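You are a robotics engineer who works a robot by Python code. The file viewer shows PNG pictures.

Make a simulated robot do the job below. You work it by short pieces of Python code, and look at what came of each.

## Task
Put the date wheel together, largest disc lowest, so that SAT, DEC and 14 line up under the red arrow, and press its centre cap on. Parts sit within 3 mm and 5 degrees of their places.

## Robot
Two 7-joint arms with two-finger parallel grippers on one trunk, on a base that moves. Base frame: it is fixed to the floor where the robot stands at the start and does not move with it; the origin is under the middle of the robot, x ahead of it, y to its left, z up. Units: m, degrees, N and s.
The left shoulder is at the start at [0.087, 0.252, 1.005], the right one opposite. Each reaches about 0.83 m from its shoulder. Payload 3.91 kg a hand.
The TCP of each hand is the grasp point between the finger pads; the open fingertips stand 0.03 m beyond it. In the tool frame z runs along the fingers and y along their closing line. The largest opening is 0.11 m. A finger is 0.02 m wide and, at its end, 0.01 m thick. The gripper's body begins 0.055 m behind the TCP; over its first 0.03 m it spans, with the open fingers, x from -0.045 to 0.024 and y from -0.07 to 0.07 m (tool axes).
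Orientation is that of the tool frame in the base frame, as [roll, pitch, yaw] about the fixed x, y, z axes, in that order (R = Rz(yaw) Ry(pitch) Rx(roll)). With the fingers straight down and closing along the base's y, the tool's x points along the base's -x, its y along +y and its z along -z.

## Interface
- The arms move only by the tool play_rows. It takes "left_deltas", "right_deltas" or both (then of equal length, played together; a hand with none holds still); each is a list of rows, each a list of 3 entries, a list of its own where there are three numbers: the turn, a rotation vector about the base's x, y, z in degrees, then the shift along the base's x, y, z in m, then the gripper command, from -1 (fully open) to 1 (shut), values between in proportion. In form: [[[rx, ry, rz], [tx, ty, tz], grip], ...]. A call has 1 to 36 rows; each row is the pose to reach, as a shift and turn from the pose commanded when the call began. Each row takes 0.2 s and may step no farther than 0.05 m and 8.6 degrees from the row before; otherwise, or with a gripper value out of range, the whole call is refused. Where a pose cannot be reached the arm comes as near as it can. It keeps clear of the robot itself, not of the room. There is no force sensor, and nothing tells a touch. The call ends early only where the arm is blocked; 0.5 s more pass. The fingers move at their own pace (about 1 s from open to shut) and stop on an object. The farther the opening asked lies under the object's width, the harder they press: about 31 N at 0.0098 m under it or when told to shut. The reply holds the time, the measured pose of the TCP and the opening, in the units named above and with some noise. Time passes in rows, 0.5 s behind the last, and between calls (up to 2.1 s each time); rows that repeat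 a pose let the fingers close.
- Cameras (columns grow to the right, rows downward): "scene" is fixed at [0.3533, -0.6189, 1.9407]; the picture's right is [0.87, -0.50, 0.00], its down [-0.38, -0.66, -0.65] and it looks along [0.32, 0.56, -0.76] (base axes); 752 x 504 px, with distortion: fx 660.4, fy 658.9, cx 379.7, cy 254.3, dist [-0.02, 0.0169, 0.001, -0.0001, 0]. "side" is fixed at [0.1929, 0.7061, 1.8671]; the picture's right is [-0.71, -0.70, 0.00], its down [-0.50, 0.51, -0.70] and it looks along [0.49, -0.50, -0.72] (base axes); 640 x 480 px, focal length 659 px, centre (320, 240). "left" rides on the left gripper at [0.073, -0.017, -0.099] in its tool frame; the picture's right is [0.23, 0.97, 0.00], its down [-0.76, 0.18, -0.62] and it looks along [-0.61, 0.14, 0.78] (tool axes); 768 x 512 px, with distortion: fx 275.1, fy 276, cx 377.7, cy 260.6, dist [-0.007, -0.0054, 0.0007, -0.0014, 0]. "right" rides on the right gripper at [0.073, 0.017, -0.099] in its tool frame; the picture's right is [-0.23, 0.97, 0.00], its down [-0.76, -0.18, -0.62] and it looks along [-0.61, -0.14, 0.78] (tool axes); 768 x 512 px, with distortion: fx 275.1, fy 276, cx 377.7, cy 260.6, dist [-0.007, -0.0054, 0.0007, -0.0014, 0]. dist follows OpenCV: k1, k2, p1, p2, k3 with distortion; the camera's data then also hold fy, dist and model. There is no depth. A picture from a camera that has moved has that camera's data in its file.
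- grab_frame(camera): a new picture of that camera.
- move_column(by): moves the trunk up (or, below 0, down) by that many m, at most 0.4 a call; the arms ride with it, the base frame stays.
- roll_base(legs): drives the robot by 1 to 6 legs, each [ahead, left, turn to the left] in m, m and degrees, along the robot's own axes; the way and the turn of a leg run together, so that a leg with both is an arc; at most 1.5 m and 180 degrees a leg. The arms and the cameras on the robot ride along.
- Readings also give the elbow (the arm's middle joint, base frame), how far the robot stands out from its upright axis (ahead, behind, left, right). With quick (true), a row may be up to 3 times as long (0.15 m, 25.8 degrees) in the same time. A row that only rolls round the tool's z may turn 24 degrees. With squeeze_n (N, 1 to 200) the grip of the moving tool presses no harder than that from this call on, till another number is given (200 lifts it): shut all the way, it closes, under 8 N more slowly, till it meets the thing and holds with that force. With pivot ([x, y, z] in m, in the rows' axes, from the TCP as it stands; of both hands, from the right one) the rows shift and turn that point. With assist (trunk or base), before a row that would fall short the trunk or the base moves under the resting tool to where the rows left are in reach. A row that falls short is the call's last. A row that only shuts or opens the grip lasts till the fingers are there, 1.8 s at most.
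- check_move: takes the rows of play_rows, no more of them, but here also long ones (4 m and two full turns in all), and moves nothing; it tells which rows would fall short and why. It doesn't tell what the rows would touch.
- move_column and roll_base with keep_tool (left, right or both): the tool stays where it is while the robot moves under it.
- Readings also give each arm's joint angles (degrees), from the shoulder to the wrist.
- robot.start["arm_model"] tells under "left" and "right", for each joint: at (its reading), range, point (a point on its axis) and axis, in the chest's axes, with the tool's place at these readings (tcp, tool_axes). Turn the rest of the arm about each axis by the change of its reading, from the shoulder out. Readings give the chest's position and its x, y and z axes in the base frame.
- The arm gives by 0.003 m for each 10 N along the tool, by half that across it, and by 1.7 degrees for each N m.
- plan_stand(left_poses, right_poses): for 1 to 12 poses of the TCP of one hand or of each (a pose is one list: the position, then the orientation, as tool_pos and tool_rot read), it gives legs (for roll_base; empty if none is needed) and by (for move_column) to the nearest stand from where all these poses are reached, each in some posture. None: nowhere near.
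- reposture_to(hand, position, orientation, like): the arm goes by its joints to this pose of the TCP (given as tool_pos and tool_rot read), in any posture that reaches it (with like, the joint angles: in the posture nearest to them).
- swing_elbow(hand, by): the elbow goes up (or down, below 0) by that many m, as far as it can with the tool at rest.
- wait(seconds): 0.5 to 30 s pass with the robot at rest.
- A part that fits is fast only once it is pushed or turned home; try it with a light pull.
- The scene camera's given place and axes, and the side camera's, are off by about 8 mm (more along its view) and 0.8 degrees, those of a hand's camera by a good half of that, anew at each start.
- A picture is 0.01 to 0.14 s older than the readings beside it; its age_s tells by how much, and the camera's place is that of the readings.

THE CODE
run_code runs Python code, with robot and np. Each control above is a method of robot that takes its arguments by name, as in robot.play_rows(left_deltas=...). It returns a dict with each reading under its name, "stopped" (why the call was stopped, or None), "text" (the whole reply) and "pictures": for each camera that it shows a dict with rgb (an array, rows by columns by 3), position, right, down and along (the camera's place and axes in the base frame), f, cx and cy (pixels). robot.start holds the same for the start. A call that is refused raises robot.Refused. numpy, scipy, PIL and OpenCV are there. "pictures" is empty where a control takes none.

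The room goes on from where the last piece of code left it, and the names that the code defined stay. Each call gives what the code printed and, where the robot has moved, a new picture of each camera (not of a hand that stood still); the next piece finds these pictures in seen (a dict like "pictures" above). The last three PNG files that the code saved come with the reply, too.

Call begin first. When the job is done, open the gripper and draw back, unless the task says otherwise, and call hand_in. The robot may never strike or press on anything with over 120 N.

Request:
begin()

```text
The code runs in /workdir/runs/start0.
time_s: 0.0
left_tool_pos: [0.523, 0.2441, 1.0901]
left_tool_rot: [179.9, 0.1, -179.9]
left_grip_width: 0.11
left_joint angles: [153.7, 39.0, -83.9, 84.0, -69.0, 115.2, -129.0]
left_elbow: [0.3282, 0.436, 1.139]
right_tool_pos: [0.3452, -0.12, 1.0873]
right_tool_rot: [180.0, 0.0, 179.9]
right_grip_width: 0.1098
right_joint angles: [147.0, 29.1, -60.6, 114.4, -53.0, 115.2, -81.1]
right_elbow: [0.3647, -0.3898, 1.1287]
trunk travel left (down, up): [-0.264, 0.25]
robot x, y, heading: [0.0015, -0.0006, 0.2]
stands out: [0.576, 0.32, 0.51, 0.464]
chest position: [0.0709, 0.0006, 1.0165]
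chest axes: [[0.8145, 0.0, -0.5802], [0.0, 1.0, 0.0], [0.5802, 0.0, 0.8145]]
at 0 s; pictures: scene, right, left, side
```

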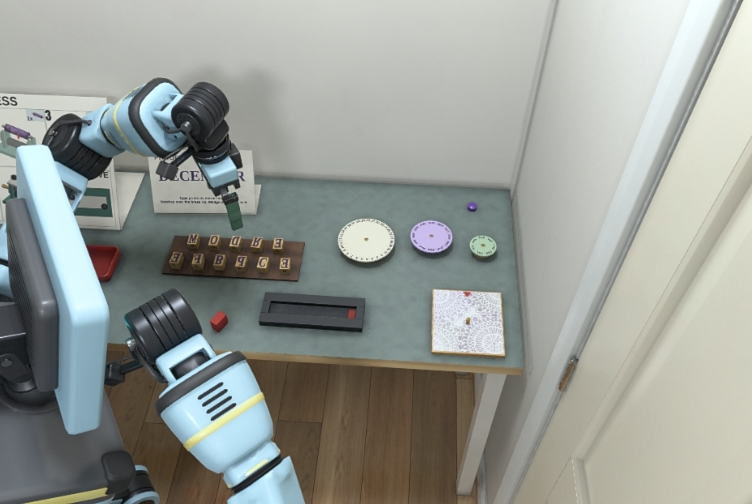

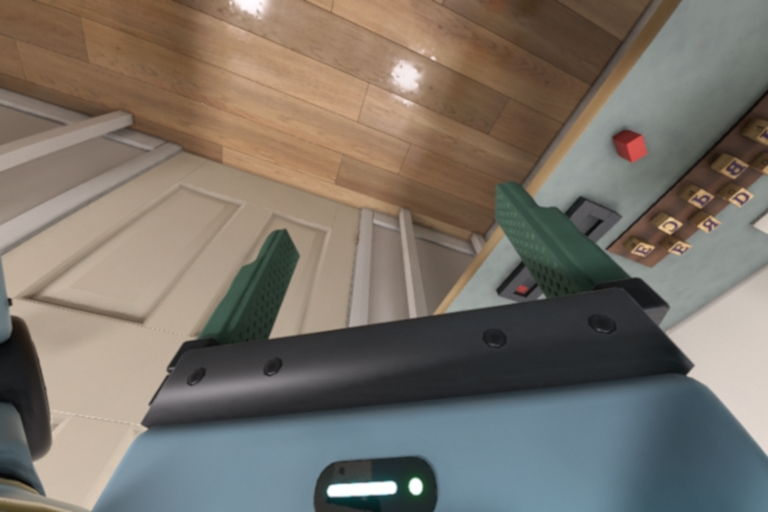

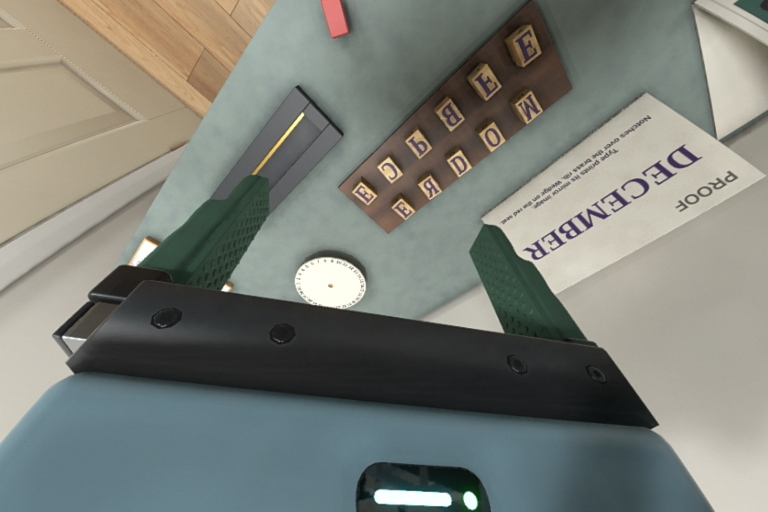

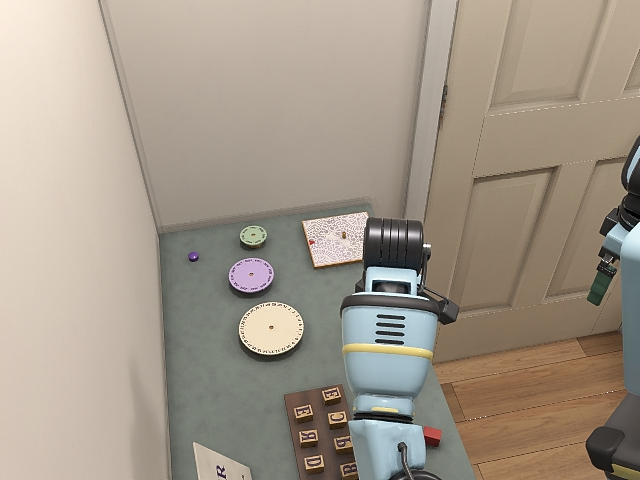

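```python
import numpy as np, cv2, json
from PIL import Image
print(robot.start.keys())
for k,v in robot.start['pictures'].items():
    print(k,{a:(b if a!='rgb' else b.shape) for a,b in v.items()})
print(robot.start['arm_model'])
def crop(p,box,s,name):
    im=Image.fromarray(p['rgb']).crop(box); im=im.resize((int(im.width*s),int(im.height*s)),Image.BICUBIC); im.save(name)
P=robot.start['pictures']
crop(P['scene'],(320,180,540,380),5,'a.png')
crop(P['side'],(160,190,400,380),4,'b.png')
```

```text
dict_keys(['stopped', 'text', 'time_s', 'left_tool_pos', 'left_tool_rot', 'left_grip_width', 'left_joint angles', 'left_elbow', 'right_tool_pos', 'right_tool_rot', 'right_grip_width', 'right_joint angles', 'right_elbow', 'trunk travel left (down, up)', 'robot x, y, heading', 'stands out', 'chest position', 'chest axes', 'pictures', 'arm_model'])
scene {'position': array([ 0.3533, -0.6189,  1.9407]), 'right': array([ 0.8653, -0.5012,  0.    ]), 'down': array([-0.382 , -0.6595, -0.6474]), 'along': array([ 0.3245,  0.5602, -0.7622]), 'f': 660.4, 'cx': 379.7, 'cy': 254.3, 'fy': 658.9, 'dist': array([-0.02  ,  0.0169,  0.001 , -0.0001,  0.    ]), 'model': 'radial', 'age_s': 0.043, 'rgb': (504, 752, 3)}
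right {'position': array([ 0.2731, -0.1023,  1.1844]), 'right': array([ 2.284e-01,  9.736e-01, -2.000e-04]), 'down': array([ 0.7609, -0.1784,  0.6239]), 'along': array([ 0.6073, -0.1427, -0.7815]), 'f': 275.1, 'cx': 377.7, 'cy': 260.6, 'fy': 276.0, 'dist': array([-0.007 , -0.0054,  0.0007, -0.0014,  0.    ]), 'model': 'radial', 'age_s': 0.028, 'rgb': (512, 768, 3)}
left {'position': array([0.4512, 0.2277, 1.1875]), 'right': array([-0.228 ,  0.9737, -0.0021]), 'down': array([0.7605, 0.1794, 0.6241]), 'along': array([ 0.608 ,  0.1407, -0.7813]), 'f': 275.1, 'cx': 377.7, 'cy': 260.6, 'fy': 276.0, 'dist': array([-0.007 , -0.0054,  0.0007, -0.0014,  0.    ]), 'model': 'radial', 'age_s': 0.038, 'rgb': (512, 768, 3)}
side {'position': array([0.1929, 0.7061, 1.8671]), 'right': array([-0.7144, -0.6997,  0.    ]), 'down': array([-0.501 ,  0.5115, -0.6981]), 'along': array([ 0.4885, -0.4987, -0.716 ]), 'f': 659.4, 'cx': 320.0, 'cy': 240.0, 'age_s': 0.052, 'rgb': (480, 640, 3)}
{'left': {'at': [153.74, 39.03, -83.95, 84.0, -68.99, 115.16, -129.03], 'range': [[-66.0, 170.0], [-23.0, 147.0], [-147.0, 147.0], [2.0, 144.0], [-164.0, 164.0], [-115.0, 115.0], [-172.0, 172.0]], 'point': [[0.02, 0.182, 0.0], [0.02, 0.252, 0.0], [0.0543, 0.3149, 0.0696], [0.1398, 0.4384, 0.2501], [0.1709, 0.3906, 0.3356], [0.2163, 0.2438, 0.4772], [0.2483, 0.2438, 0.4324]], 'axis': [[0.0, -1.0, 0.0], [-0.8968, 0.0, 0.4424], [-0.3437, -0.6297, -0.6966], [0.9212, -0.0819, -0.3804], [-0.2174, 0.7025, -0.6777], [0.6316, 0.6306, 0.4511], [-0.5812, 0.0, 0.8138]], 'slides': [False, False, False, False, False, False, False], 'tcp': [0.3267, 0.2438, 0.3225], 'tool_axes': [[-0.8138, -0.0011, -0.5812], [-0.0009, 1.0, -0.0006], [0.5812, 0.0, -0.8138]]}, 'right': {'at': [147.01, 29.07, -60.6, 114.36, -52.99, 115.16, -81.06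], 'range': [[-66.0, 170.0], [-23.0, 147.0], [-147.0, 147.0], [2.0, 144.0], [-164.0, 164.0], [-115.0, 115.0], [-172.0, 172.0]], 'point': [[0.02, -0.182, 0.0], [0.02, -0.252, 0.0], [0.0675, -0.3005, 0.0732], [0.1729, -0.3908, 0.2627], [0.1482, -0.3068, 0.3164], [0.0727, -0.12, 0.3717], [0.1046, -0.12, 0.3269]], 'axis': [[0.0, -1.0, 0.0], [0.8388, 0.0, -0.5445], [0.4759, -0.4858, 0.7331], [-0.8606, -0.429, 0.2743], [-0.3614, 0.8941, 0.2645], [-0.8045, -0.1556, -0.5732], [0.5803, 0.0, -0.8144]], 'slides': [False, False, False, False, False, False, False], 'tcp': [0.1829, -0.12, 0.2169], 'tool_axes': [[-0.8144, -0.0002, -0.5803], [-0.0002, 1.0, -0.0001], [0.5803, 0.0, -0.8144]]}}
at 0 s; pictures: a.png, b.png
```

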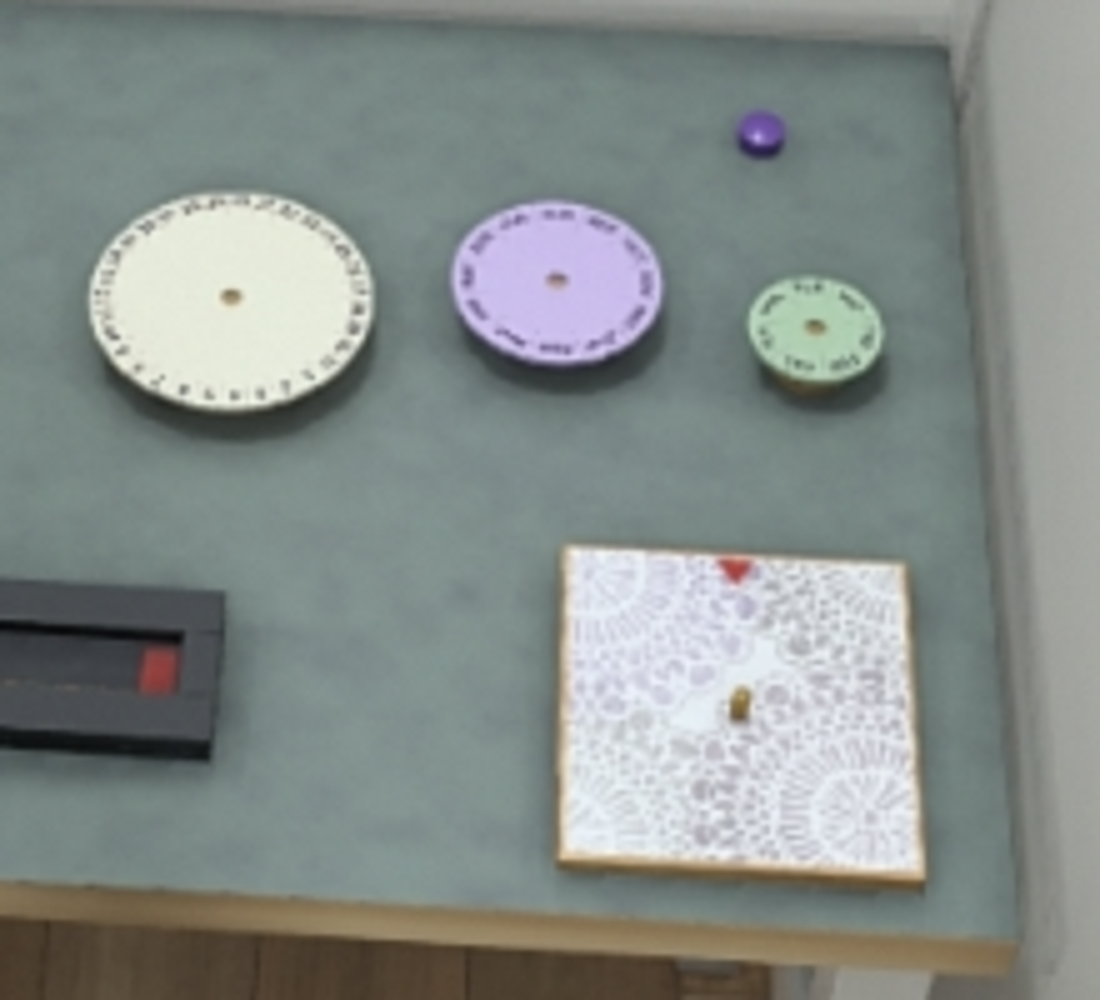

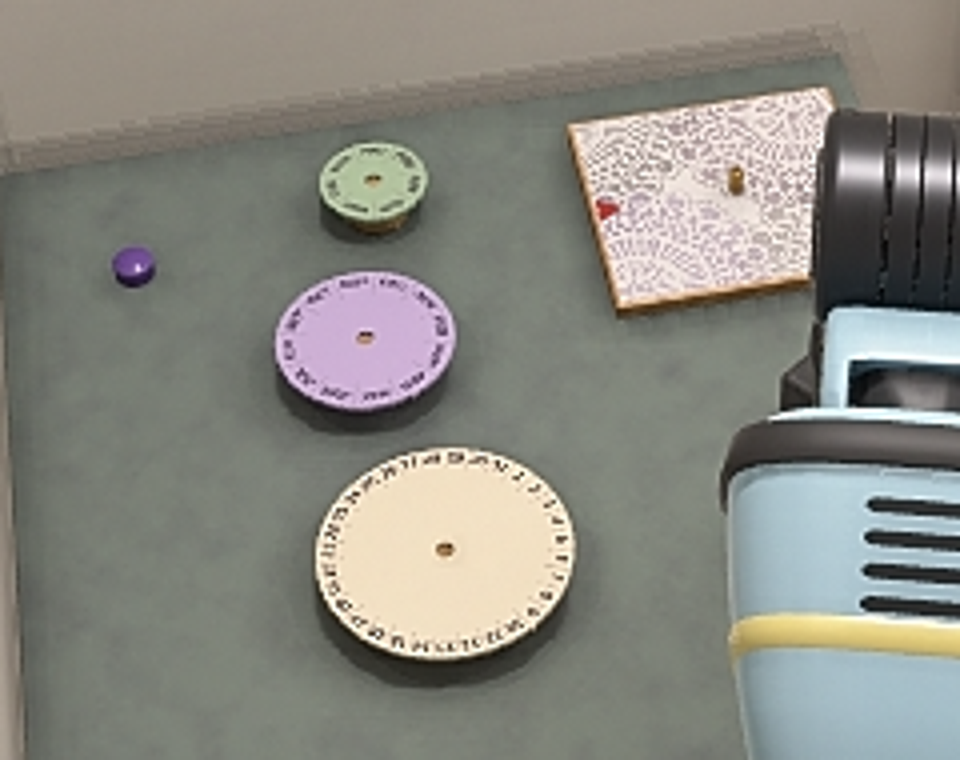

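```python
from scipy.spatial.transform import Rotation as Rot
from scipy.optimize import least_squares
np.set_printoptions(precision=4,suppress=True,linewidth=150)
def Kd(p):
    K=np.array([[p['f'],0,p['cx']],[0,p.get('fy',p['f']),p['cy']],[0,0,1.]]); return K,np.array(p.get('dist',np.zeros(5)),float)
def Rc(p):
    R=np.stack([p['right'],p['down'],p['along']],1); U,_,V=np.linalg.svd(R); return U@V
def rays(p,uv):
    K,d=Kd(p); n=cv2.undistortPoints(np.array(uv,float).reshape(-1,1,2),K,d).reshape(-1,2)
    v=np.c_[n,np.ones(len(n))]@Rc(p).T; return v/np.linalg.norm(v,axis=1)[:,None]
def proj(p,X):
    K,d=Kd(p); Xc=(np.array(X,float).reshape(-1,3)-p['position'])@Rc(p)
    return cv2.projectPoints(Xc,np.zeros(3),np.zeros(3),K,d)[0].reshape(-1,2)
def onz(p,uv,z):
    r=rays(p,uv); return p['position']+r*((z-p['position'][2])/r[:,2])[:,None]
def tri(obs):
    A=np.zeros((3,3));b=np.zeros(3);L=[]
    for p,uv in obs:
        r=rays(p,uv)[0];M=np.eye(3)-np.outer(r,r);A+=M;b+=M@p['position'];L.append((M,p['position']))
    X=np.linalg.solve(A,b);return X,[round(float(np.linalg.norm(M@(X-c))),4) for M,c in L]
A=lambda x,y:(320+x/5-.5,180+y/5-.5)
B=lambda x,y:(160+x/4-.5,190+y/4-.5)
for n,a,b in [('big',(231,296),(445,549)),('mid',(556,280),(366,338)),('small',(815,326),(373,180)),('cap',(762,131),(134,264)),('pintop',(741,692),(737,171)),('arrow',(736,570),(607,209)),('c1',(564,546),(618,312)),('c2',(907,563),(568,126)),('c3',(925,878),(829,88))]:
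    print(n,tri([(P['scene'],A(*a)),(P['side'],B(*b))]))
```

```text
big (array([0.8012, 0.2296, 0.854 ]), [0.01, 0.01])
mid (array([0.9301, 0.1662, 0.853 ]), [0.0102, 0.0102])
small (array([1.0136, 0.0871, 0.8525]), [0.0101, 0.0101])
cap (array([1.0727, 0.2084, 0.8355]), [0.0112, 0.0112])
pintop (array([ 0.875 , -0.0554,  0.8529]), [0.0089, 0.0089])
arrow (array([0.916 , 0.0041, 0.8377]), [0.009, 0.009])
c1 (array([0.8612, 0.0519, 0.8351]), [0.0099, 0.0099])
c2 (array([ 0.9799, -0.0282,  0.8361]), [0.0098, 0.0098])
c3 (array([ 0.8946, -0.1542,  0.8358]), [0.009, 0.009])
at 0 s; pictures: none, as the robot has not moved
```

```python
S=P['scene'];D=P['side']
zt=0.825
print('table front',onz(S,[(110,344),(250,354),(400,363),(522,368)],zt))
print('table back',onz(S,[(260,177),(400,184),(511,189)],zt))
print('floor leg/wall',onz(S,[(464,494),(477,480),(483,500)],0))
print('side floor door',onz(D,[(437,364),(530,345),(620,330)],0))
print('side corner',onz(D,[(160,233),(372,203),(440,400),(470,478)],zt))
print('big',onz(S,[A(88,300),A(376,300),A(231,296)],0.853))
print('mid',onz(S,[A(450,282),A(664,282)],0.853))
print('small',onz(S,[A(748,329),A(885,329)],0.853))
print('cap',onz(S,[A(738,133),A(786,133)],0.835))
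print('proof',onz(S,[(152,213),(256,214),(252,152)],0.83))
print(robot.start['text'])
```

```text
table front [[ 0.2458  0.2674  0.825 ]
 [ 0.4786  0.106   0.825 ]
 [ 0.7232 -0.0591  0.825 ]
 [ 0.9216 -0.1872  0.825 ]]
table back [[0.6986 0.566  0.825 ]
 [0.9842 0.3715 0.825 ]
 [1.208  0.2218 0.825 ]]
floor leg/wall [[ 0.9289 -0.1215  0.    ]
 [ 0.9866 -0.1063  0.    ]
 [ 0.9669 -0.1641 -0.    ]]
side floor door [[ 0.7824 -0.4545  0.    ]
 [ 0.6019 -0.7388 -0.    ]
 [ 0.4117 -1.0136  0.    ]]
side corner [[ 1.1741  0.2144  0.825 ]
 [ 0.9016 -0.1909  0.825 ]
 [ 0.4717  0.1153  0.825 ]
 [ 0.3492  0.1966  0.825 ]]
big [[0.7567 0.2647 0.853 ]
 [0.8665 0.2011 0.853 ]
 [0.8123 0.2352 0.853 ]]
mid [[0.9003 0.1939 0.853 ]
 [0.9824 0.1464 0.853 ]]
small [[0.9986 0.105  0.853 ]
 [1.0505 0.0749 0.853 ]]
cap [[1.0758 0.2197 0.835 ]
 [1.0953 0.2085 0.835 ]]
proof [[0.4295 0.5742 0.83  ]
 [0.6387 0.4488 0.83  ]
 [0.7166 0.657  0.83  ]]
time_s: 0.0
left_tool_pos: [0.523, 0.2441, 1.0901]
left_tool_rot: [179.9, 0.1, -179.9]
left_grip_width: 0.11
left_joint angles: [153.7, 39.0, -83.9, 84.0, -69.0, 115.2, -129.0]
left_elbow: [0.3282, 0.436, 1.139]
right_tool_pos: [0.3452, -0.12, 1.0873]
right_tool_rot: [180.0, 0.0, 179.9]
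right_grip_width: 0.1098
right_joint angles: [147.0, 29.1, -60.6, 114.4, -53.0, 115.2, -81.1]
right_elbow: [0.3647, -0.3898, 1.1287]
trunk travel left (down, up): [-0.264, 0.25]
robot x, y, heading: [0.0015, -0.0006, 0.2]
stands out: [0.576, 0.32, 0.51, 0.464]
chest position: [0.0709, 0.0006, 1.0165]
chest axes: [[0.8145, 0.0, -0.5802], [0.0, 1.0, 0.0], [0.5802, 0.0, 0.8145]]
at 0 s; pictures: none, as the robot has not moved
```

```python
def show(r):
    print(r['text'])
r=robot.move_column(by=0.15); show(r)
```

```text
time_s: 2.4
left_tool_pos: [0.5253, 0.2446, 1.2384]
left_tool_rot: [180.0, -0.1, -180.0]
left_grip_width: 0.11
left_joint angles: [143.5, 35.6, -85.5, 76.4, -71.2, 115.1, -134.1]
left_elbow: [0.3144, 0.4211, 1.2891]
right_tool_pos: [0.346, -0.1204, 1.2367]
right_tool_rot: [179.9, 0.0, 179.9]
right_grip_width: 0.1098
right_joint angles: [138.0, 29.4, -64.1, 109.9, -55.7, 115.1, -87.0]
right_elbow: [0.3374, -0.3912, 1.2798]
trunk travel left (down, up): [-0.414, 0.1]
robot x, y, heading: [0.0016, -0.0006, 0.2]
stands out: [0.577, 0.285, 0.492, 0.464]
chest position: [0.0424, 0.0009, 1.1602]
chest axes: [[0.9034, 0.0, -0.4287], [0.0, 1.0, 0.0], [0.4287, 0.0, 0.9034]]
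at 2 s; pictures: scene, right, left, side
```

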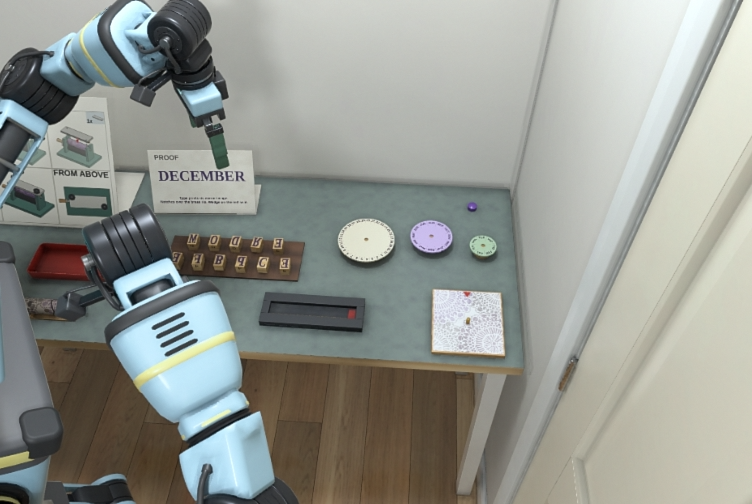

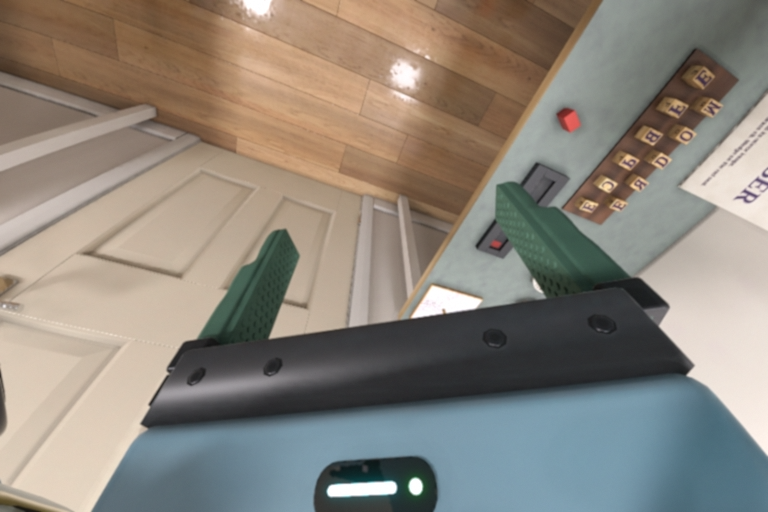

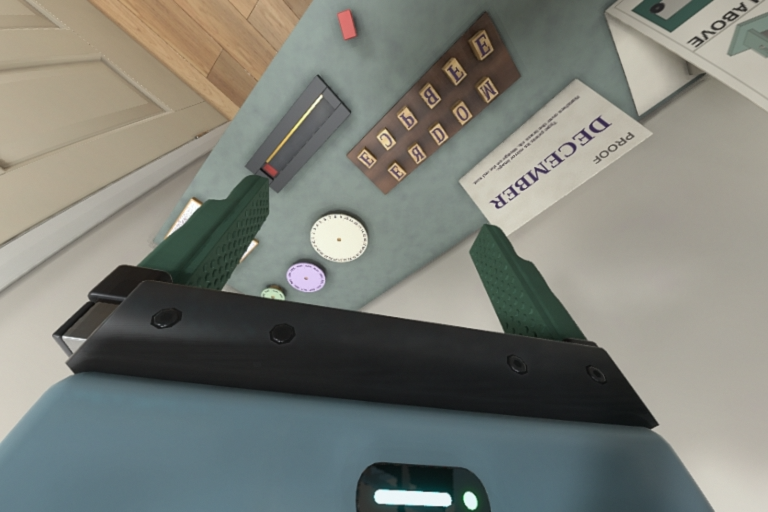

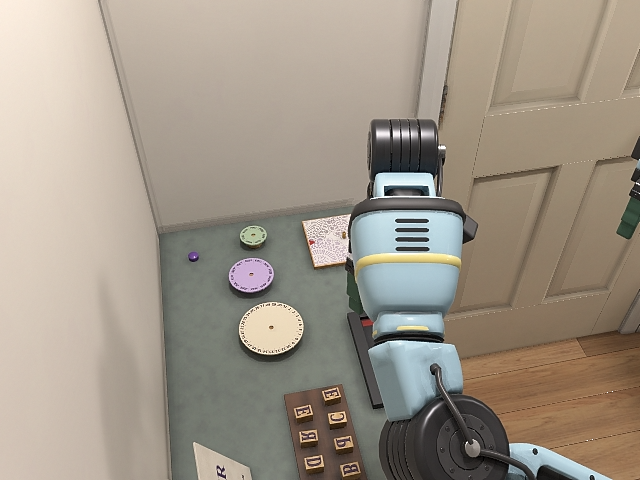

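```python
TH=np.radians(-33.9)
U=np.array([np.cos(TH),np.sin(TH),0]);V=np.array([-np.sin(TH),np.cos(TH),0]);Z=np.array([0,0,1.])
RT=np.stack([U,V,Z],1)   # table->base
def T2B(p): return np.array(p,float)@RT.T
def B2T(p): return np.array(p,float)@RT
AM=robot.start['arm_model']
def fk(h,q):
    m=AM[h];R=np.eye(3);t=np.zeros(3);pts=[];axs=[]
    for i in range(7):
        a=np.array(m['axis'][i]);a=a/np.linalg.norm(a);p=np.array(m['point'][i])
        pts.append(R@p+t);axs.append(R@a)
        Ri=Rot.from_rotvec(a*np.radians(q[i]-m['at'][i])).as_matrix()
        t=R@(p-Ri@p)+t;R=R@Ri
    return R@np.array(m['tcp'])+t,R@np.array(m['tool_axes']).T,np.array(pts),np.array(axs)
def chest(r): return np.array(r['chest position']),np.array(r['chest axes']).T
c,Cr=chest(r)
for h in ['left','right']:
    p,R,pts,_=fk(h,r[h+'_joint angles']);print(Cr@p+c,r[h+'_tool_pos'],Cr@pts[3]+c,r[h+'_elbow'])
def ik(h,p,R,c,Cr,q0,w=0.002):
    lo,hi=np.array(AM[h]['range']).T
    pc=Cr.T@(p-c);Rcc=Cr.T@R
    def f(q):
        a,b,_,_=fk(h,q);return np.r_[(a-pc)*1000,Rot.from_matrix(b@Rcc.T).as_rotvec()*200,w*(q-q0)]
    s=least_squares(f,np.clip(q0,lo+1.5,hi-1.5),bounds=(lo+1,hi-1),max_nfev=60)
    return s.x,np.linalg.norm(s.fun[:6]),fk(h,s.x)[2]@Cr.T+c
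def Rdown(psi):
    # fingers down; psi=0: camera on the -v side (looking to +v); psi>0 turns ccw from above
    return RT@Rot.from_euler('z',90+psi,degrees=True).as_matrix()@np.diag([-1.,1,-1])
def stand(u,v,hd,cz=1.16,cx=0.0424,pitch=25.4):
    Rb=RT@Rot.from_euler('z',90+hd,degrees=True).as_matrix()
    return T2B([u,v,0])+Rb@np.array([cx,0,cz]),Rb@Rot.from_euler('y',pitch,degrees=True).as_matrix()
q0=np.array(r['right_joint angles'])
for st in [(0.33,0.03,0),(0.33,0.03,-15),(0.38,0.03,10)]:
    c,Cr=stand(*st);print(st)
    for n,p in [('big',(0.537,0.638)),('mid',(0.679,0.657)),('small',(0.793,0.638)),('cap',(0.774,0.771)),('pin',(0.757,0.442))]:
        q,e,pts=ik('right',T2B([*p,0.87]),Rdown(0),c,Cr,q0)
        print(n,q.round(),round(e,1),B2T(pts[3]))
```

```text
[0.5243 0.2451 1.2382] [0.5253, 0.2446, 1.2384] [0.3133 0.4223 1.2895] [0.3144, 0.4211, 1.2891]
[ 0.3455 -0.1189  1.2361] [0.346, -0.1204, 1.2367] [ 0.3353 -0.3909  1.2804] [0.3374, -0.3912, 1.2798]
(0.33, 0.03, 0)
big [ 107.   29.  -93.   71.  -94.   82. -138.] 0.0 [0.7179 0.3926 1.1075]
mid [ 105.   39.  -87.   61.  -95.   83. -158.] 0.0 [0.7671 0.3642 1.1017]
small [ 107.   48.  -93.   56.  -90.   80. -171.] 1.4 [0.8082 0.3337 1.1149]
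cap [ 109.   29.  -98.   30.  -90.   69. -171.] 63.1 [0.7149 0.3946 1.1128]
pin [ 104.   79.  -94.  113.  -98.   77. -145.] 0.0 [0.9033 0.18   1.1317]
(0.33, 0.03, -15)
big [ 108.   -1.  -94.   39.  -91.   81. -155.] 0.0 [0.639  0.3505 1.1062]
mid [ 108.    7.  -94.   30.  -90.   80. -171.] 10.2 [0.6865 0.3398 1.1073]
small [ 110.   22.  -98.   41.  -90.   76. -171.] 29.5 [0.7649 0.305  1.1152]
cap [ 109.    8. -101.   23.  -90.   62. -171.] 105.0 [0.6929 0.338  1.1094]
pin [ 105.   54.  -91.   99.  -98.   81. -149.] 0.0 [0.8878 0.1672 1.1107]
(0.38, 0.03, 10)
big [ 106.   41.  -91.   83.  -96.   82. -127.] 0.0 [0.7616 0.4315 1.1066]
mid [ 104.   54.  -88.   78.  -95.   82. -145.] 0.0 [0.8267 0.3903 1.1079]
small [ 102.   65.  -87.   76.  -93.   80. -159.] 0.0 [0.8735 0.3452 1.1146]
cap [ 107.   39.  -93.   35.  -90.   76. -171.] 28.0 [0.7554 0.4351 1.1115]
pin [ 105.   92.  -98.  125. -100.   75. -136.] 0.0 [0.9427 0.2103 1.1439]
at 2 s; pictures: none, as the robot has not moved
```

```python
r=robot.roll_base(legs=[[0,0,55.9],[0.0,-0.32,0]]); show(r)
print(B2T([*r['robot x, y, heading'][:2],0]),B2T(r['right_elbow']),B2T(r['right_tool_pos']))
```

```text
time_s: 8.2
left_tool_pos: [0.364, 0.3842, 1.24]
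left_tool_rot: [-179.9, 0.1, -125.2]
left_grip_width: 0.11
left_joint angles: [143.6, 35.6, -85.5, 76.4, -71.2, 115.2, -134.0]
left_elbow: [0.1003, 0.3158, 1.2922]
right_tool_pos: [0.5599, 0.028, 1.2369]
right_tool_rot: [179.8, 0.1, -125.2]
right_grip_width: 0.1098
right_joint angles: [138.1, 29.4, -64.1, 109.8, -55.6, 115.2, -87.0]
right_elbow: [0.7757, -0.14, 1.2813]
trunk travel left (down, up): [-0.414, 0.1]
robot x, y, heading: [0.2629, -0.1822, 54.9]
stands out: [0.576, 0.285, 0.491, 0.465]
chest position: [0.2865, -0.1504, 1.1602]
chest axes: [[0.5205, 0.7386, -0.4284], [-0.8173, 0.5762, 0.0002], [0.247, 0.35, 0.9036]]
[ 0.3198 -0.0046  0.    ] [0.7219 0.3164 1.2813] [0.4491 0.3355 1.2369]
at 8 s; pictures: scene, right, left, side
```

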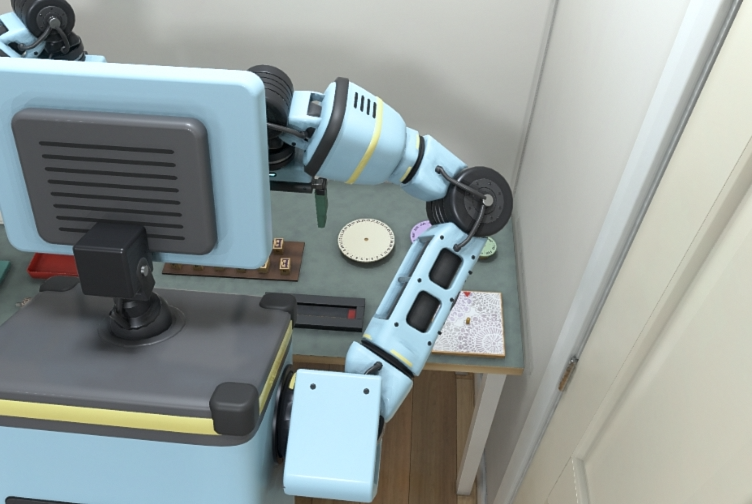

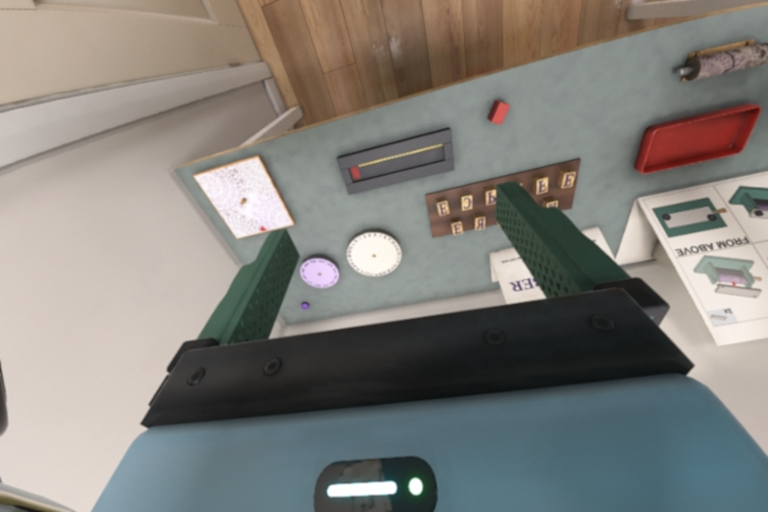

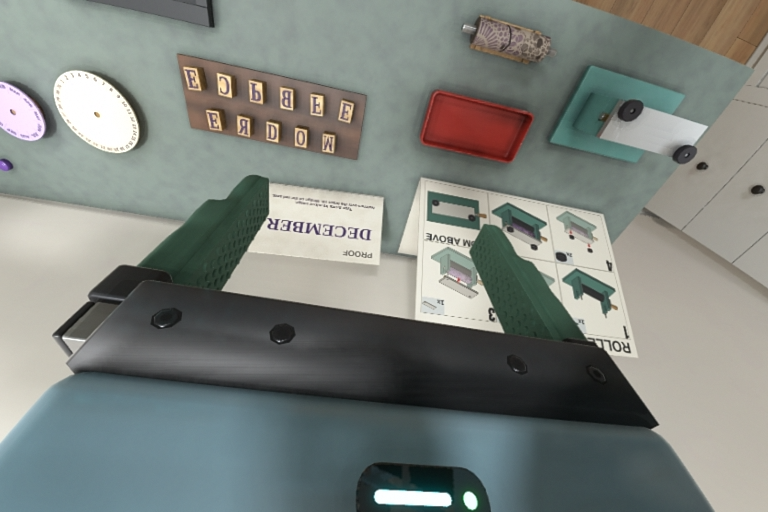

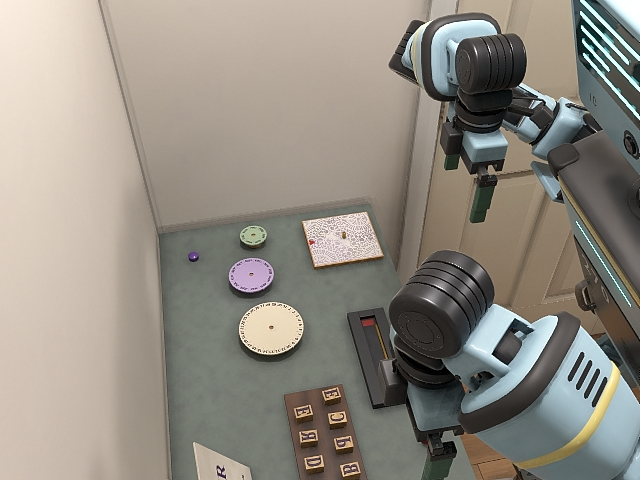

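```python
last=r
GR={'left':-1.,'right':-1.}
def pose(h,r=None):
    r=r or last
    return np.array(r[h+'_tool_pos']),Rot.from_euler('xyz',r[h+'_tool_rot'],degrees=True).as_matrix()
def rows_to(h,p,R,g=None,step=0.025,astep=6,n=None,hold=0):
    p0,R0=pose(h);d=np.array(p)-p0;rv=Rot.from_matrix(R@R0.T).as_rotvec(degrees=True)
    g=GR[h] if g is None else g
    n=n or max(1,int(np.ceil(max(np.linalg.norm(d)/step,np.linalg.norm(rv)/astep))))
    rows=[[list(map(float,rv*k/n)),list(map(float,d*k/n)),float(g)] for k in range(1,n+1)]
    return rows+[rows[-1]]*hold
def st(h='right'):
    p,R=pose(h);Rt=RT.T@R
    print(h,'tcp',B2T(p),'z',Rt[:,2].round(3),'y',Rt[:,1].round(3),'w',last[h+'_grip_width'],'elb',B2T(last[h+'_elbow']).round(3),'q',last[h+'_joint angles'],'stop',last['stopped'])
def play(h,rows,**kw):
    global last
    last=robot.play_rows(**{h+'_deltas':rows},**kw);GR[h]=rows[-1][2];return last
def mv(h,pt,R=None,g=None,step=0.025,astep=6,n=None,hold=0,quiet=False,**kw):
    R=pose(h)[1] if R is None else R
    play(h,rows_to(h,T2B(pt),R,g,step,astep,n,hold),**kw)
    if not quiet or last['stopped']: st(h)
def chk(h,pt,R):
    x=robot.check_move(**{h+'_deltas':rows_to(h,T2B(pt),R)});print(x['text'])
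LOG=[]
def snap(h='right',name=None):
    x=robot.grab_frame(camera=h);p=x['pictures'][h];LOG.append((h,p,x))
    if name: Image.fromarray(p['rgb']).save(name)
    return p
chk('right',[0.537,0.62,0.98],Rdown(0))
mv('right',[0.537,0.62,0.98],Rdown(0))
p1=snap();print(LOG[-1][2].keys())
```

```text
every row is in reach
right tcp [0.5357 0.6214 0.9804] z [-0.002  0.002 -1.   ] y [-1.     0.005  0.002] w 0.1098 elb [0.696 0.358 1.172] q [117.7, 25.5, -92.7, 63.9, -87.0, 89.6, -142.7] stop None
dict_keys(['stopped', 'text', 'taken', 'pictures'])
at 12 s; pictures: scene, right, side
```

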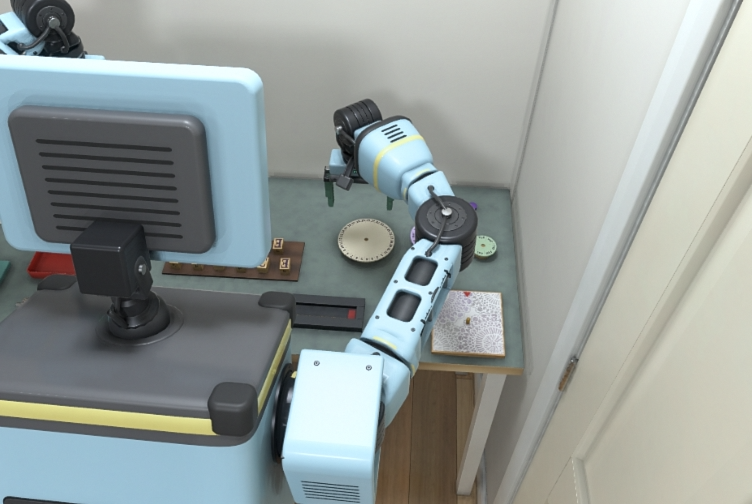

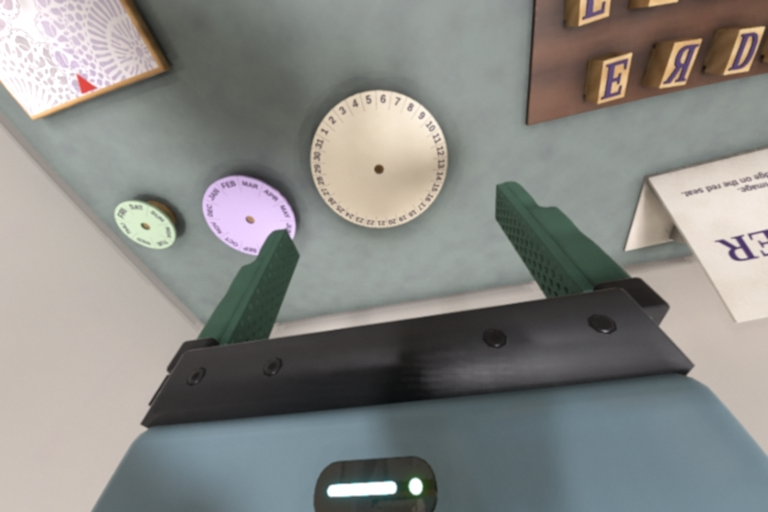

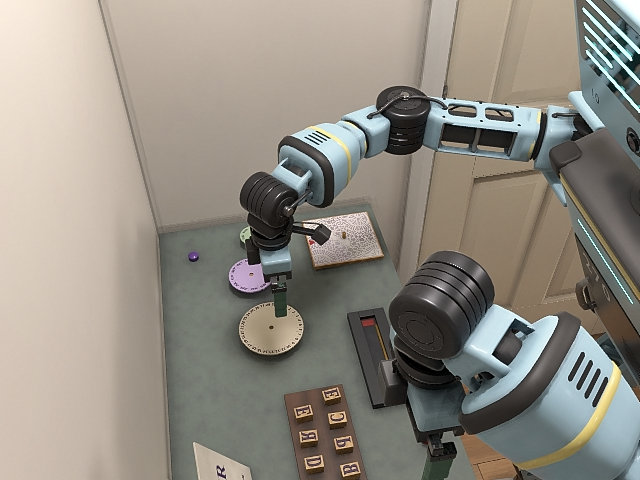

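```python
VW={}
def view(name,h='right'):
    p=snap(h);p=dict(p);p['tp'],p['tR']=pose(h);p['hand']=h;VW[name]=p;Image.fromarray(p['rgb']).save('v_'+name+'.jpg',quality=95);return p
def top(p,c,z,half=0.08,res=0.0002,name=None):
    n=int(round(2*half/res));g=(np.arange(n)-n/2+.5)*res
    uu,vv=np.meshgrid(c[0]+g,c[1]-g)
    X=T2B(np.c_[uu.ravel(),vv.ravel(),np.full(uu.size,z)])
    Xc=(X-p['position'])@Rc(p);K,d=Kd(p);x=Xc[:,0]/Xc[:,2];y=Xc[:,1]/Xc[:,2];r2=x*x+y*y
    k=1+d[0]*r2+d[1]*r2*r2;xd=x*k+2*d[2]*x*y+d[3]*(r2+2*x*x);yd=y*k+d[2]*(r2+2*y*y)+2*d[3]*x*y
    im=cv2.remap(p['rgb'],(K[0,0]*xd+K[0,2]).reshape(n,n).astype('f4'),(K[1,1]*yd+K[1,2]).reshape(n,n).astype('f4'),cv2.INTER_CUBIC)
    if name: Image.fromarray(im).save(name)
    return im
view('a')
mv('right',[0.537,0.64,0.915],Rdown(0),hold=2);view('b')
mv('right',[0.56,0.64,0.93],Rdown(-60),hold=2);view('c')
mv('right',[0.58,0.60,0.93],Rdown(-120),hold=2);view('d')
mv('right',[0.60,0.58,0.93],Rdown(-179),hold=2);view('e')
top(VW['b'],(0.537,0.638),0.853,name='a.png')
Image.fromarray(np.vstack([VW['b']['rgb'],VW['c']['rgb']])).save('b.png')
Image.fromarray(np.vstack([VW['d']['rgb'],VW['e']['rgb']])).save('c.png')
```

```text
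right tcp [0.5366 0.6385 0.9132] z [ 0.002 -0.003 -1.   ] y [-1.    -0.005 -0.002] w 0.1098 elb [0.675 0.366 1.136] q [111.6, 21.4, -94.0, 54.7, -89.3, 84.2, -148.1] stop None
right tcp [0.5597 0.6394 0.9317] z [ 0.006  0.003 -1.   ] y [-0.5    0.866  0.   ] w 0.1098 elb [0.69  0.364 1.149] q [116.0, 24.3, -96.9, 56.6, -86.3, 84.6, -89.1] stop None
right tcp [0.5808 0.6016 0.9296] z [-0.006  0.003 -1.   ] y [ 0.498  0.867 -0.   ] w 0.1098 elb [0.741 0.337 1.153] q [117.1, 33.7, -98.5, 71.9, -86.1, 82.9, -23.4] stop None
right tcp [0.6005 0.5794 0.9307] z [-0.005  0.002 -1.   ] y [ 1.     0.016 -0.005] w 0.1098 elb [0.766 0.32  1.16 ] q [117.7, 38.9, -99.7, 78.6, -86.4, 82.1, 37.1] stop None
at 21 s; pictures: scene, right, side, a.png, b.png, c.png
```

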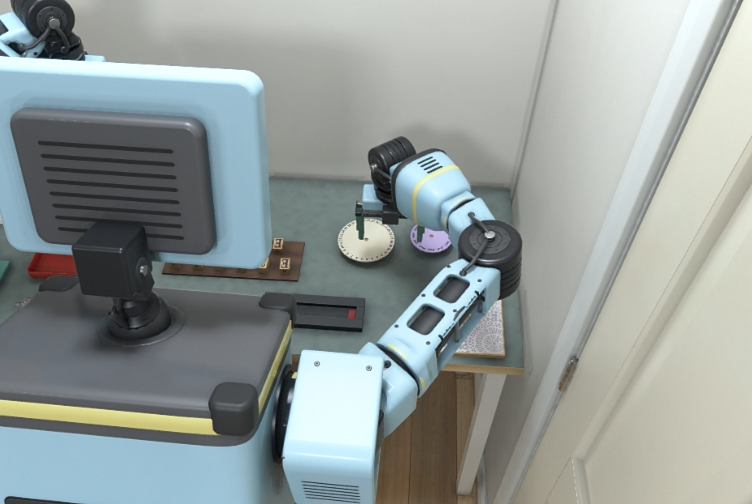

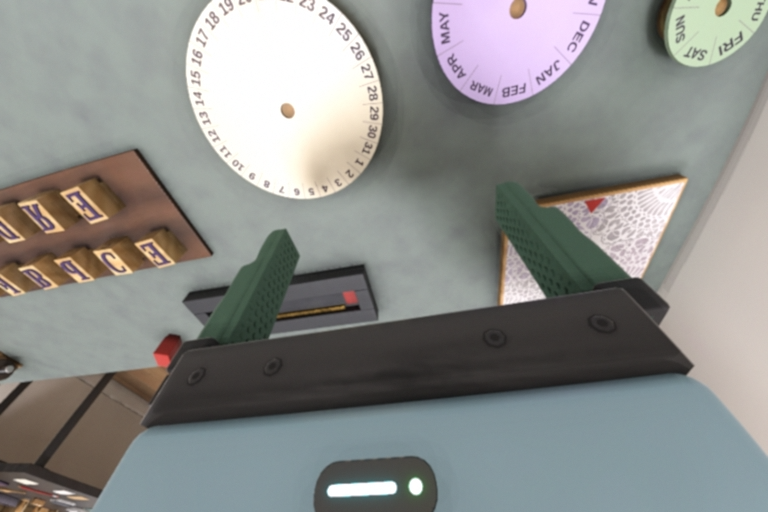

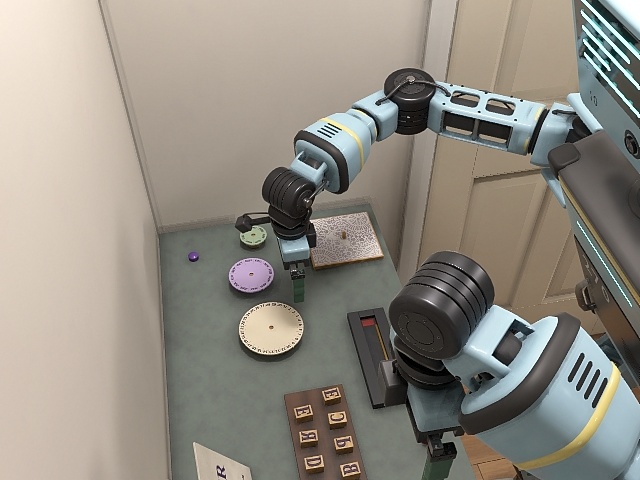

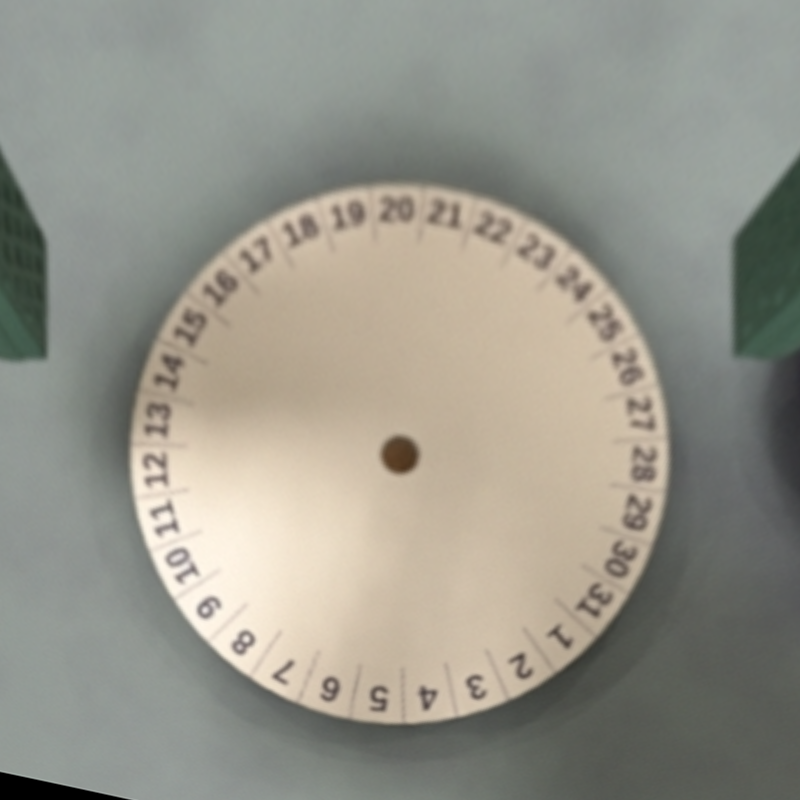

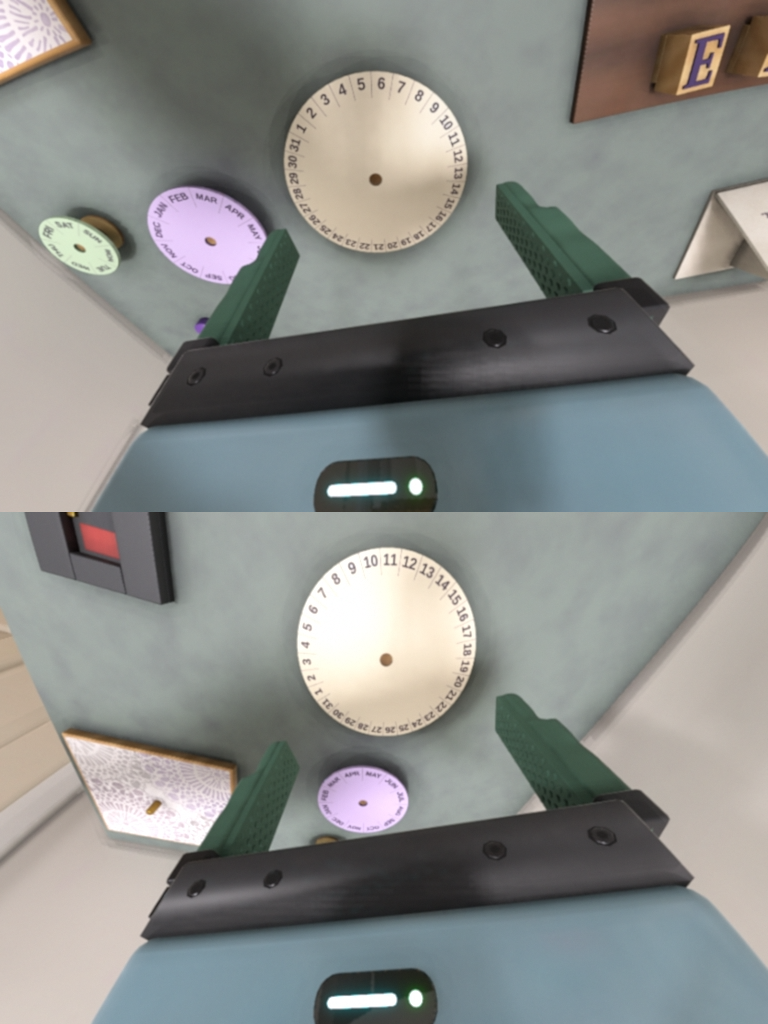

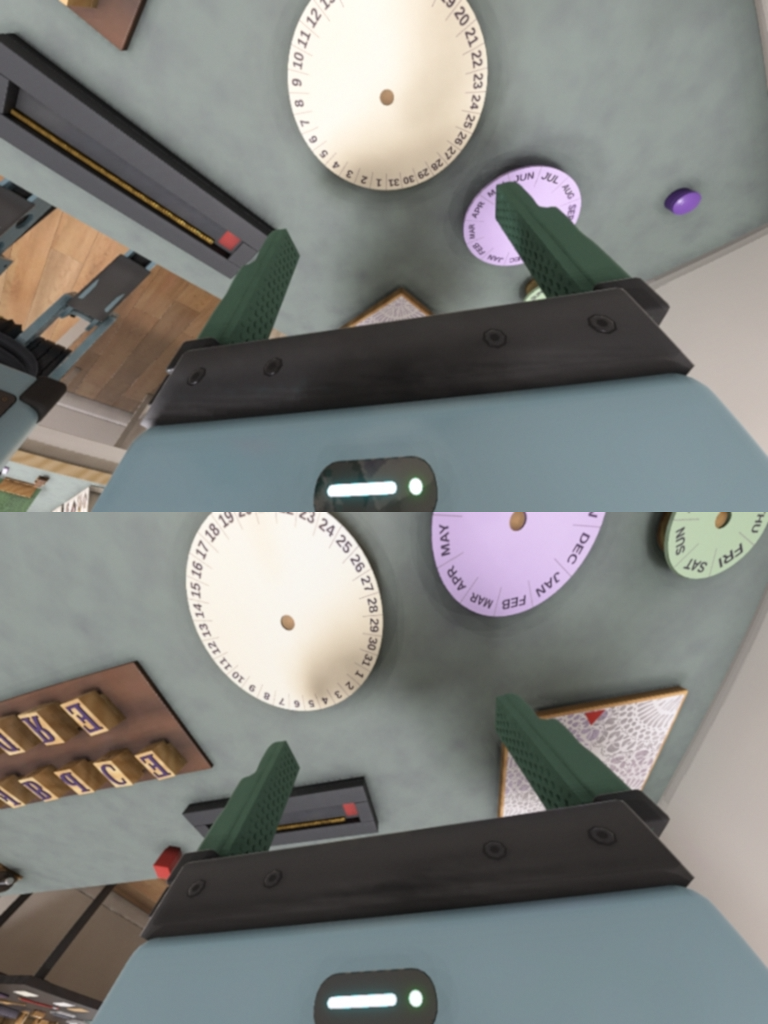

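```python
o={'big':dict(a=(378.5,169),b=(375.5,179),c=(386,147.5),d=(387,97),e=(287.5,110)),
'mid':dict(a=(249.5,219),b=(210,241),c=(362.5,291),e=(518,8)),
'small':dict(a=(146,226),b=(79.5,247.5),e=(722,6)),
'pc':dict(a=(169,68),b=(91,41),d=(402,287),c=(235,251))}
for n,d in o.items():
    X,e=tri([(VW[k],uv) for k,uv in d.items()]);print(n,B2T(X),e)
for k,p in VW.items():
    print(k,p['tR'].T@(p['position']-p['tp']),Rot.from_matrix(p['tR'].T@Rc(p)).as_euler('xyz',degrees=True),p['age_s'])
print(LOG[-1][2]['text'],LOG[-1][2]['taken'])
```

```text
big [0.5445 0.6383 0.8226] [0.0069, 0.0047, 0.0042, 0.0061, 0.0084]
mid [0.6881 0.6589 0.8241] [0.0056, 0.0025, 0.0043, 0.0091]
small [0.7958 0.6378 0.8292] [0.0053, 0.0028, 0.008]
pc [0.6984 0.5234 0.7961] [0.0053, 0.0036, 0.0074, 0.0019]
a [ 0.0736  0.0181 -0.0972] [-38.5347  -0.0158 102.9748] 0.045
b [ 0.0735  0.0158 -0.0986] [-38.4601   0.0187 103.198 ] 0.051
c [ 0.0712  0.018  -0.0975] [-38.4844  -0.0926 103.1909] 0.047
d [ 0.0733  0.0181 -0.098 ] [-38.6412   0.0095 103.3061] 0.028
e [ 0.0736  0.0171 -0.0972] [-38.5006  -0.0183 103.1052] 0.04
taken
at 21 s; pictures: none, as the robot has not moved
```

```python
def ik2(h,p,R,c,Cr,q0,ez):
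    lo,hi=np.array(AM[h]['range']).T
    pc=Cr.T@(p-c);Rcc=Cr.T@R
    def f(q):
        a,b,pts,_=fk(h,q);return np.r_[(a-pc)*1000,Rot.from_matrix(b@Rcc.T).as_rotvec()*200,((Cr@pts[3]+c)[2]-ez)*30,0.0005*(q-q0)]
    s=least_squares(f,np.clip(q0,lo+1.5,hi-1.5),bounds=(lo+1,hi-1),max_nfev=80)
    return s.x,np.linalg.norm(s.fun[:6]),B2T(fk(h,s.x)[2]@Cr.T+c)
c,Cr=chest(last);q0=np.array(last['right_joint angles']);q0[6]=-60
for n,p in [('pin',(0.762,0.442,0.84)),('pin',(0.762,0.442,0.92)),('small',(0.796,0.638,0.85)),('cap',(0.78,0.775,0.83))]:
    for ez in [1.1,1.0,0.93,0.88]:
        q,e,pts=ik2('right',T2B(p),Rdown(-90),c,Cr,q0,ez);print(n,p[2],q.round(),round(e,1),pts[3],pts[1])
```

```text
pin 0.84 [  90.   71.  -80.  101. -101.   78.  -61.] 0.0 [0.8807 0.1658 1.1   ] [0.5727 0.0474 1.1526]
pin 0.84 [  52.   59.  -27.  101. -117.   98.  -68.] 0.0 [0.8523 0.1484 1.    ] [0.5727 0.0474 1.1526]
pin 0.84 [  45.   43.   -6.  101. -133.  113.  -78.] 0.0 [0.7987 0.1524 0.93  ] [0.5727 0.0474 1.1526]
pin 0.84 [  44.   41.   -5.  101. -135.  114.  -80.] 0.1 [0.7925 0.1536 0.9244] [0.5727 0.0474 1.1526]
pin 0.92 [ 85.  72. -60. 104. -99.  93. -61.] 0.0 [0.8834 0.1585 1.1   ] [0.5727 0.0474 1.1526]
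pin 0.92 [  56.   56.  -17.  104. -116.  113.  -68.] 0.0 [0.8453 0.166  1.    ] [0.5727 0.0474 1.1526]
pin 0.92 [  56.   55.  -16.  105. -116.  114.  -68.] 0.1 [0.8434 0.1665 0.9971] [0.5727 0.0474 1.1526]
pin 0.92 [  56.   55.  -16.  105. -116.  114.  -68.] 0.2 [0.8434 0.1664 0.997 ] [0.5727 0.0474 1.1526]
small 0.85 [ 107.   28. -104.   18.  -75.   77. -101.] 0.0 [0.7081 0.3484 1.1   ] [0.5727 0.0474 1.1526]
small 0.85 [  95.   21.  -10.   20. -163.   90. -108.] 0.5 [0.6944 0.3475 1.0699] [0.5727 0.0474 1.1526]
small 0.85 [  94.   21.  -10.   21. -163.   90. -107.] 0.9 [0.6949 0.3464 1.0671] [0.5727 0.0474 1.1526]
small 0.85 [  94.   21.  -10.   22. -163.   90. -107.] 1.1 [0.6953 0.3458 1.0654] [0.5727 0.0474 1.1526]
cap 0.83 [ 104.   19.  -98.   11.  -82.   61. -100.] 93.5 [0.6625 0.3625 1.0867] [0.5727 0.0474 1.1526]
cap 0.83 [ 104.   19.  -98.   11.  -82.   61. -100.] 93.5 [0.6624 0.3625 1.0866] [0.5727 0.0474 1.1526]
cap 0.83 [ 104.   19.  -98.   11.  -82.   61. -100.] 93.5 [0.6624 0.3625 1.0866] [0.5727 0.0474 1.1526]
cap 0.83 [ 104.   19.  -98.   11.  -82.   61. -100.] 93.5 [0.6624 0.3625 1.0866] [0.5727 0.0474 1.1526]
at 21 s; pictures: none, as the robot has not moved
```

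```python
def Rt(psi,pitch=0,roll=0):
    # pitch>0: fingers swing away from the camera side (camera looks more level)
    return Rdown(psi)@Rot.from_euler('y',-pitch,degrees=True).as_matrix()@Rot.from_euler('x',roll,degrees=True).as_matrix()
print(RT.T@Rt(0,30)[:,2])
mv('right',[0.60,0.64,0.96],Rt(-150,-15),hold=2);view('f')
mv('right',[0.62,0.64,0.96],Rt(-90,-20),hold=2);view('g')
mv('right',[0.60,0.62,0.93],Rt(-45,20),hold=2);view('h')
mv('right',[0.60,0.56,0.92],Rt(-10,45),hold=2);view('i')
Image.fromarray(np.vstack([VW['f']['rgb'],VW['g']['rgb']])).save('b.png')
Image.fromarray(np.vstack([VW['h']['rgb'],VW['i']['rgb']])).save('c.png')
```

```text
[ 0.     0.5   -0.866]
right tcp [0.5996 0.6393 0.9596] z [-0.129  0.222 -0.966] y [ 0.868  0.496 -0.002] w 0.1098 elb [0.765 0.322 1.16 ] q [116.8, 38.5, -94.4, 72.3, -88.4, 72.4, 2.8] stop None
right tcp [0.6203 0.6408 0.9601] z [-0.34  -0.002 -0.94 ] y [-0.01   1.     0.002] w 0.1098 elb [0.74  0.339 1.136] q [112.0, 33.6, -85.3, 50.8, -74.8, 85.1, -75.4] stop None
right tcp [0.6001 0.6197 0.931 ] z [ 0.241  0.243 -0.94 ] y [-0.704  0.71   0.003] w 0.1098 elb [0.744 0.334 1.161] q [117.9, 34.3, -102.3, 80.2, -106.1, 79.9, -87.2] stop None
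right tcp [0.5991 0.5592 0.9192] z [ 0.12   0.696 -0.708] y [-0.985  0.173  0.004] w 0.1098 elb [0.824 0.272 1.158] q [118.3, 51.6, -112.2, 115.4, -144.8, 65.0, -87.9] stop None
at 30 s; pictures: scene, right, side, b.png, c.png
```

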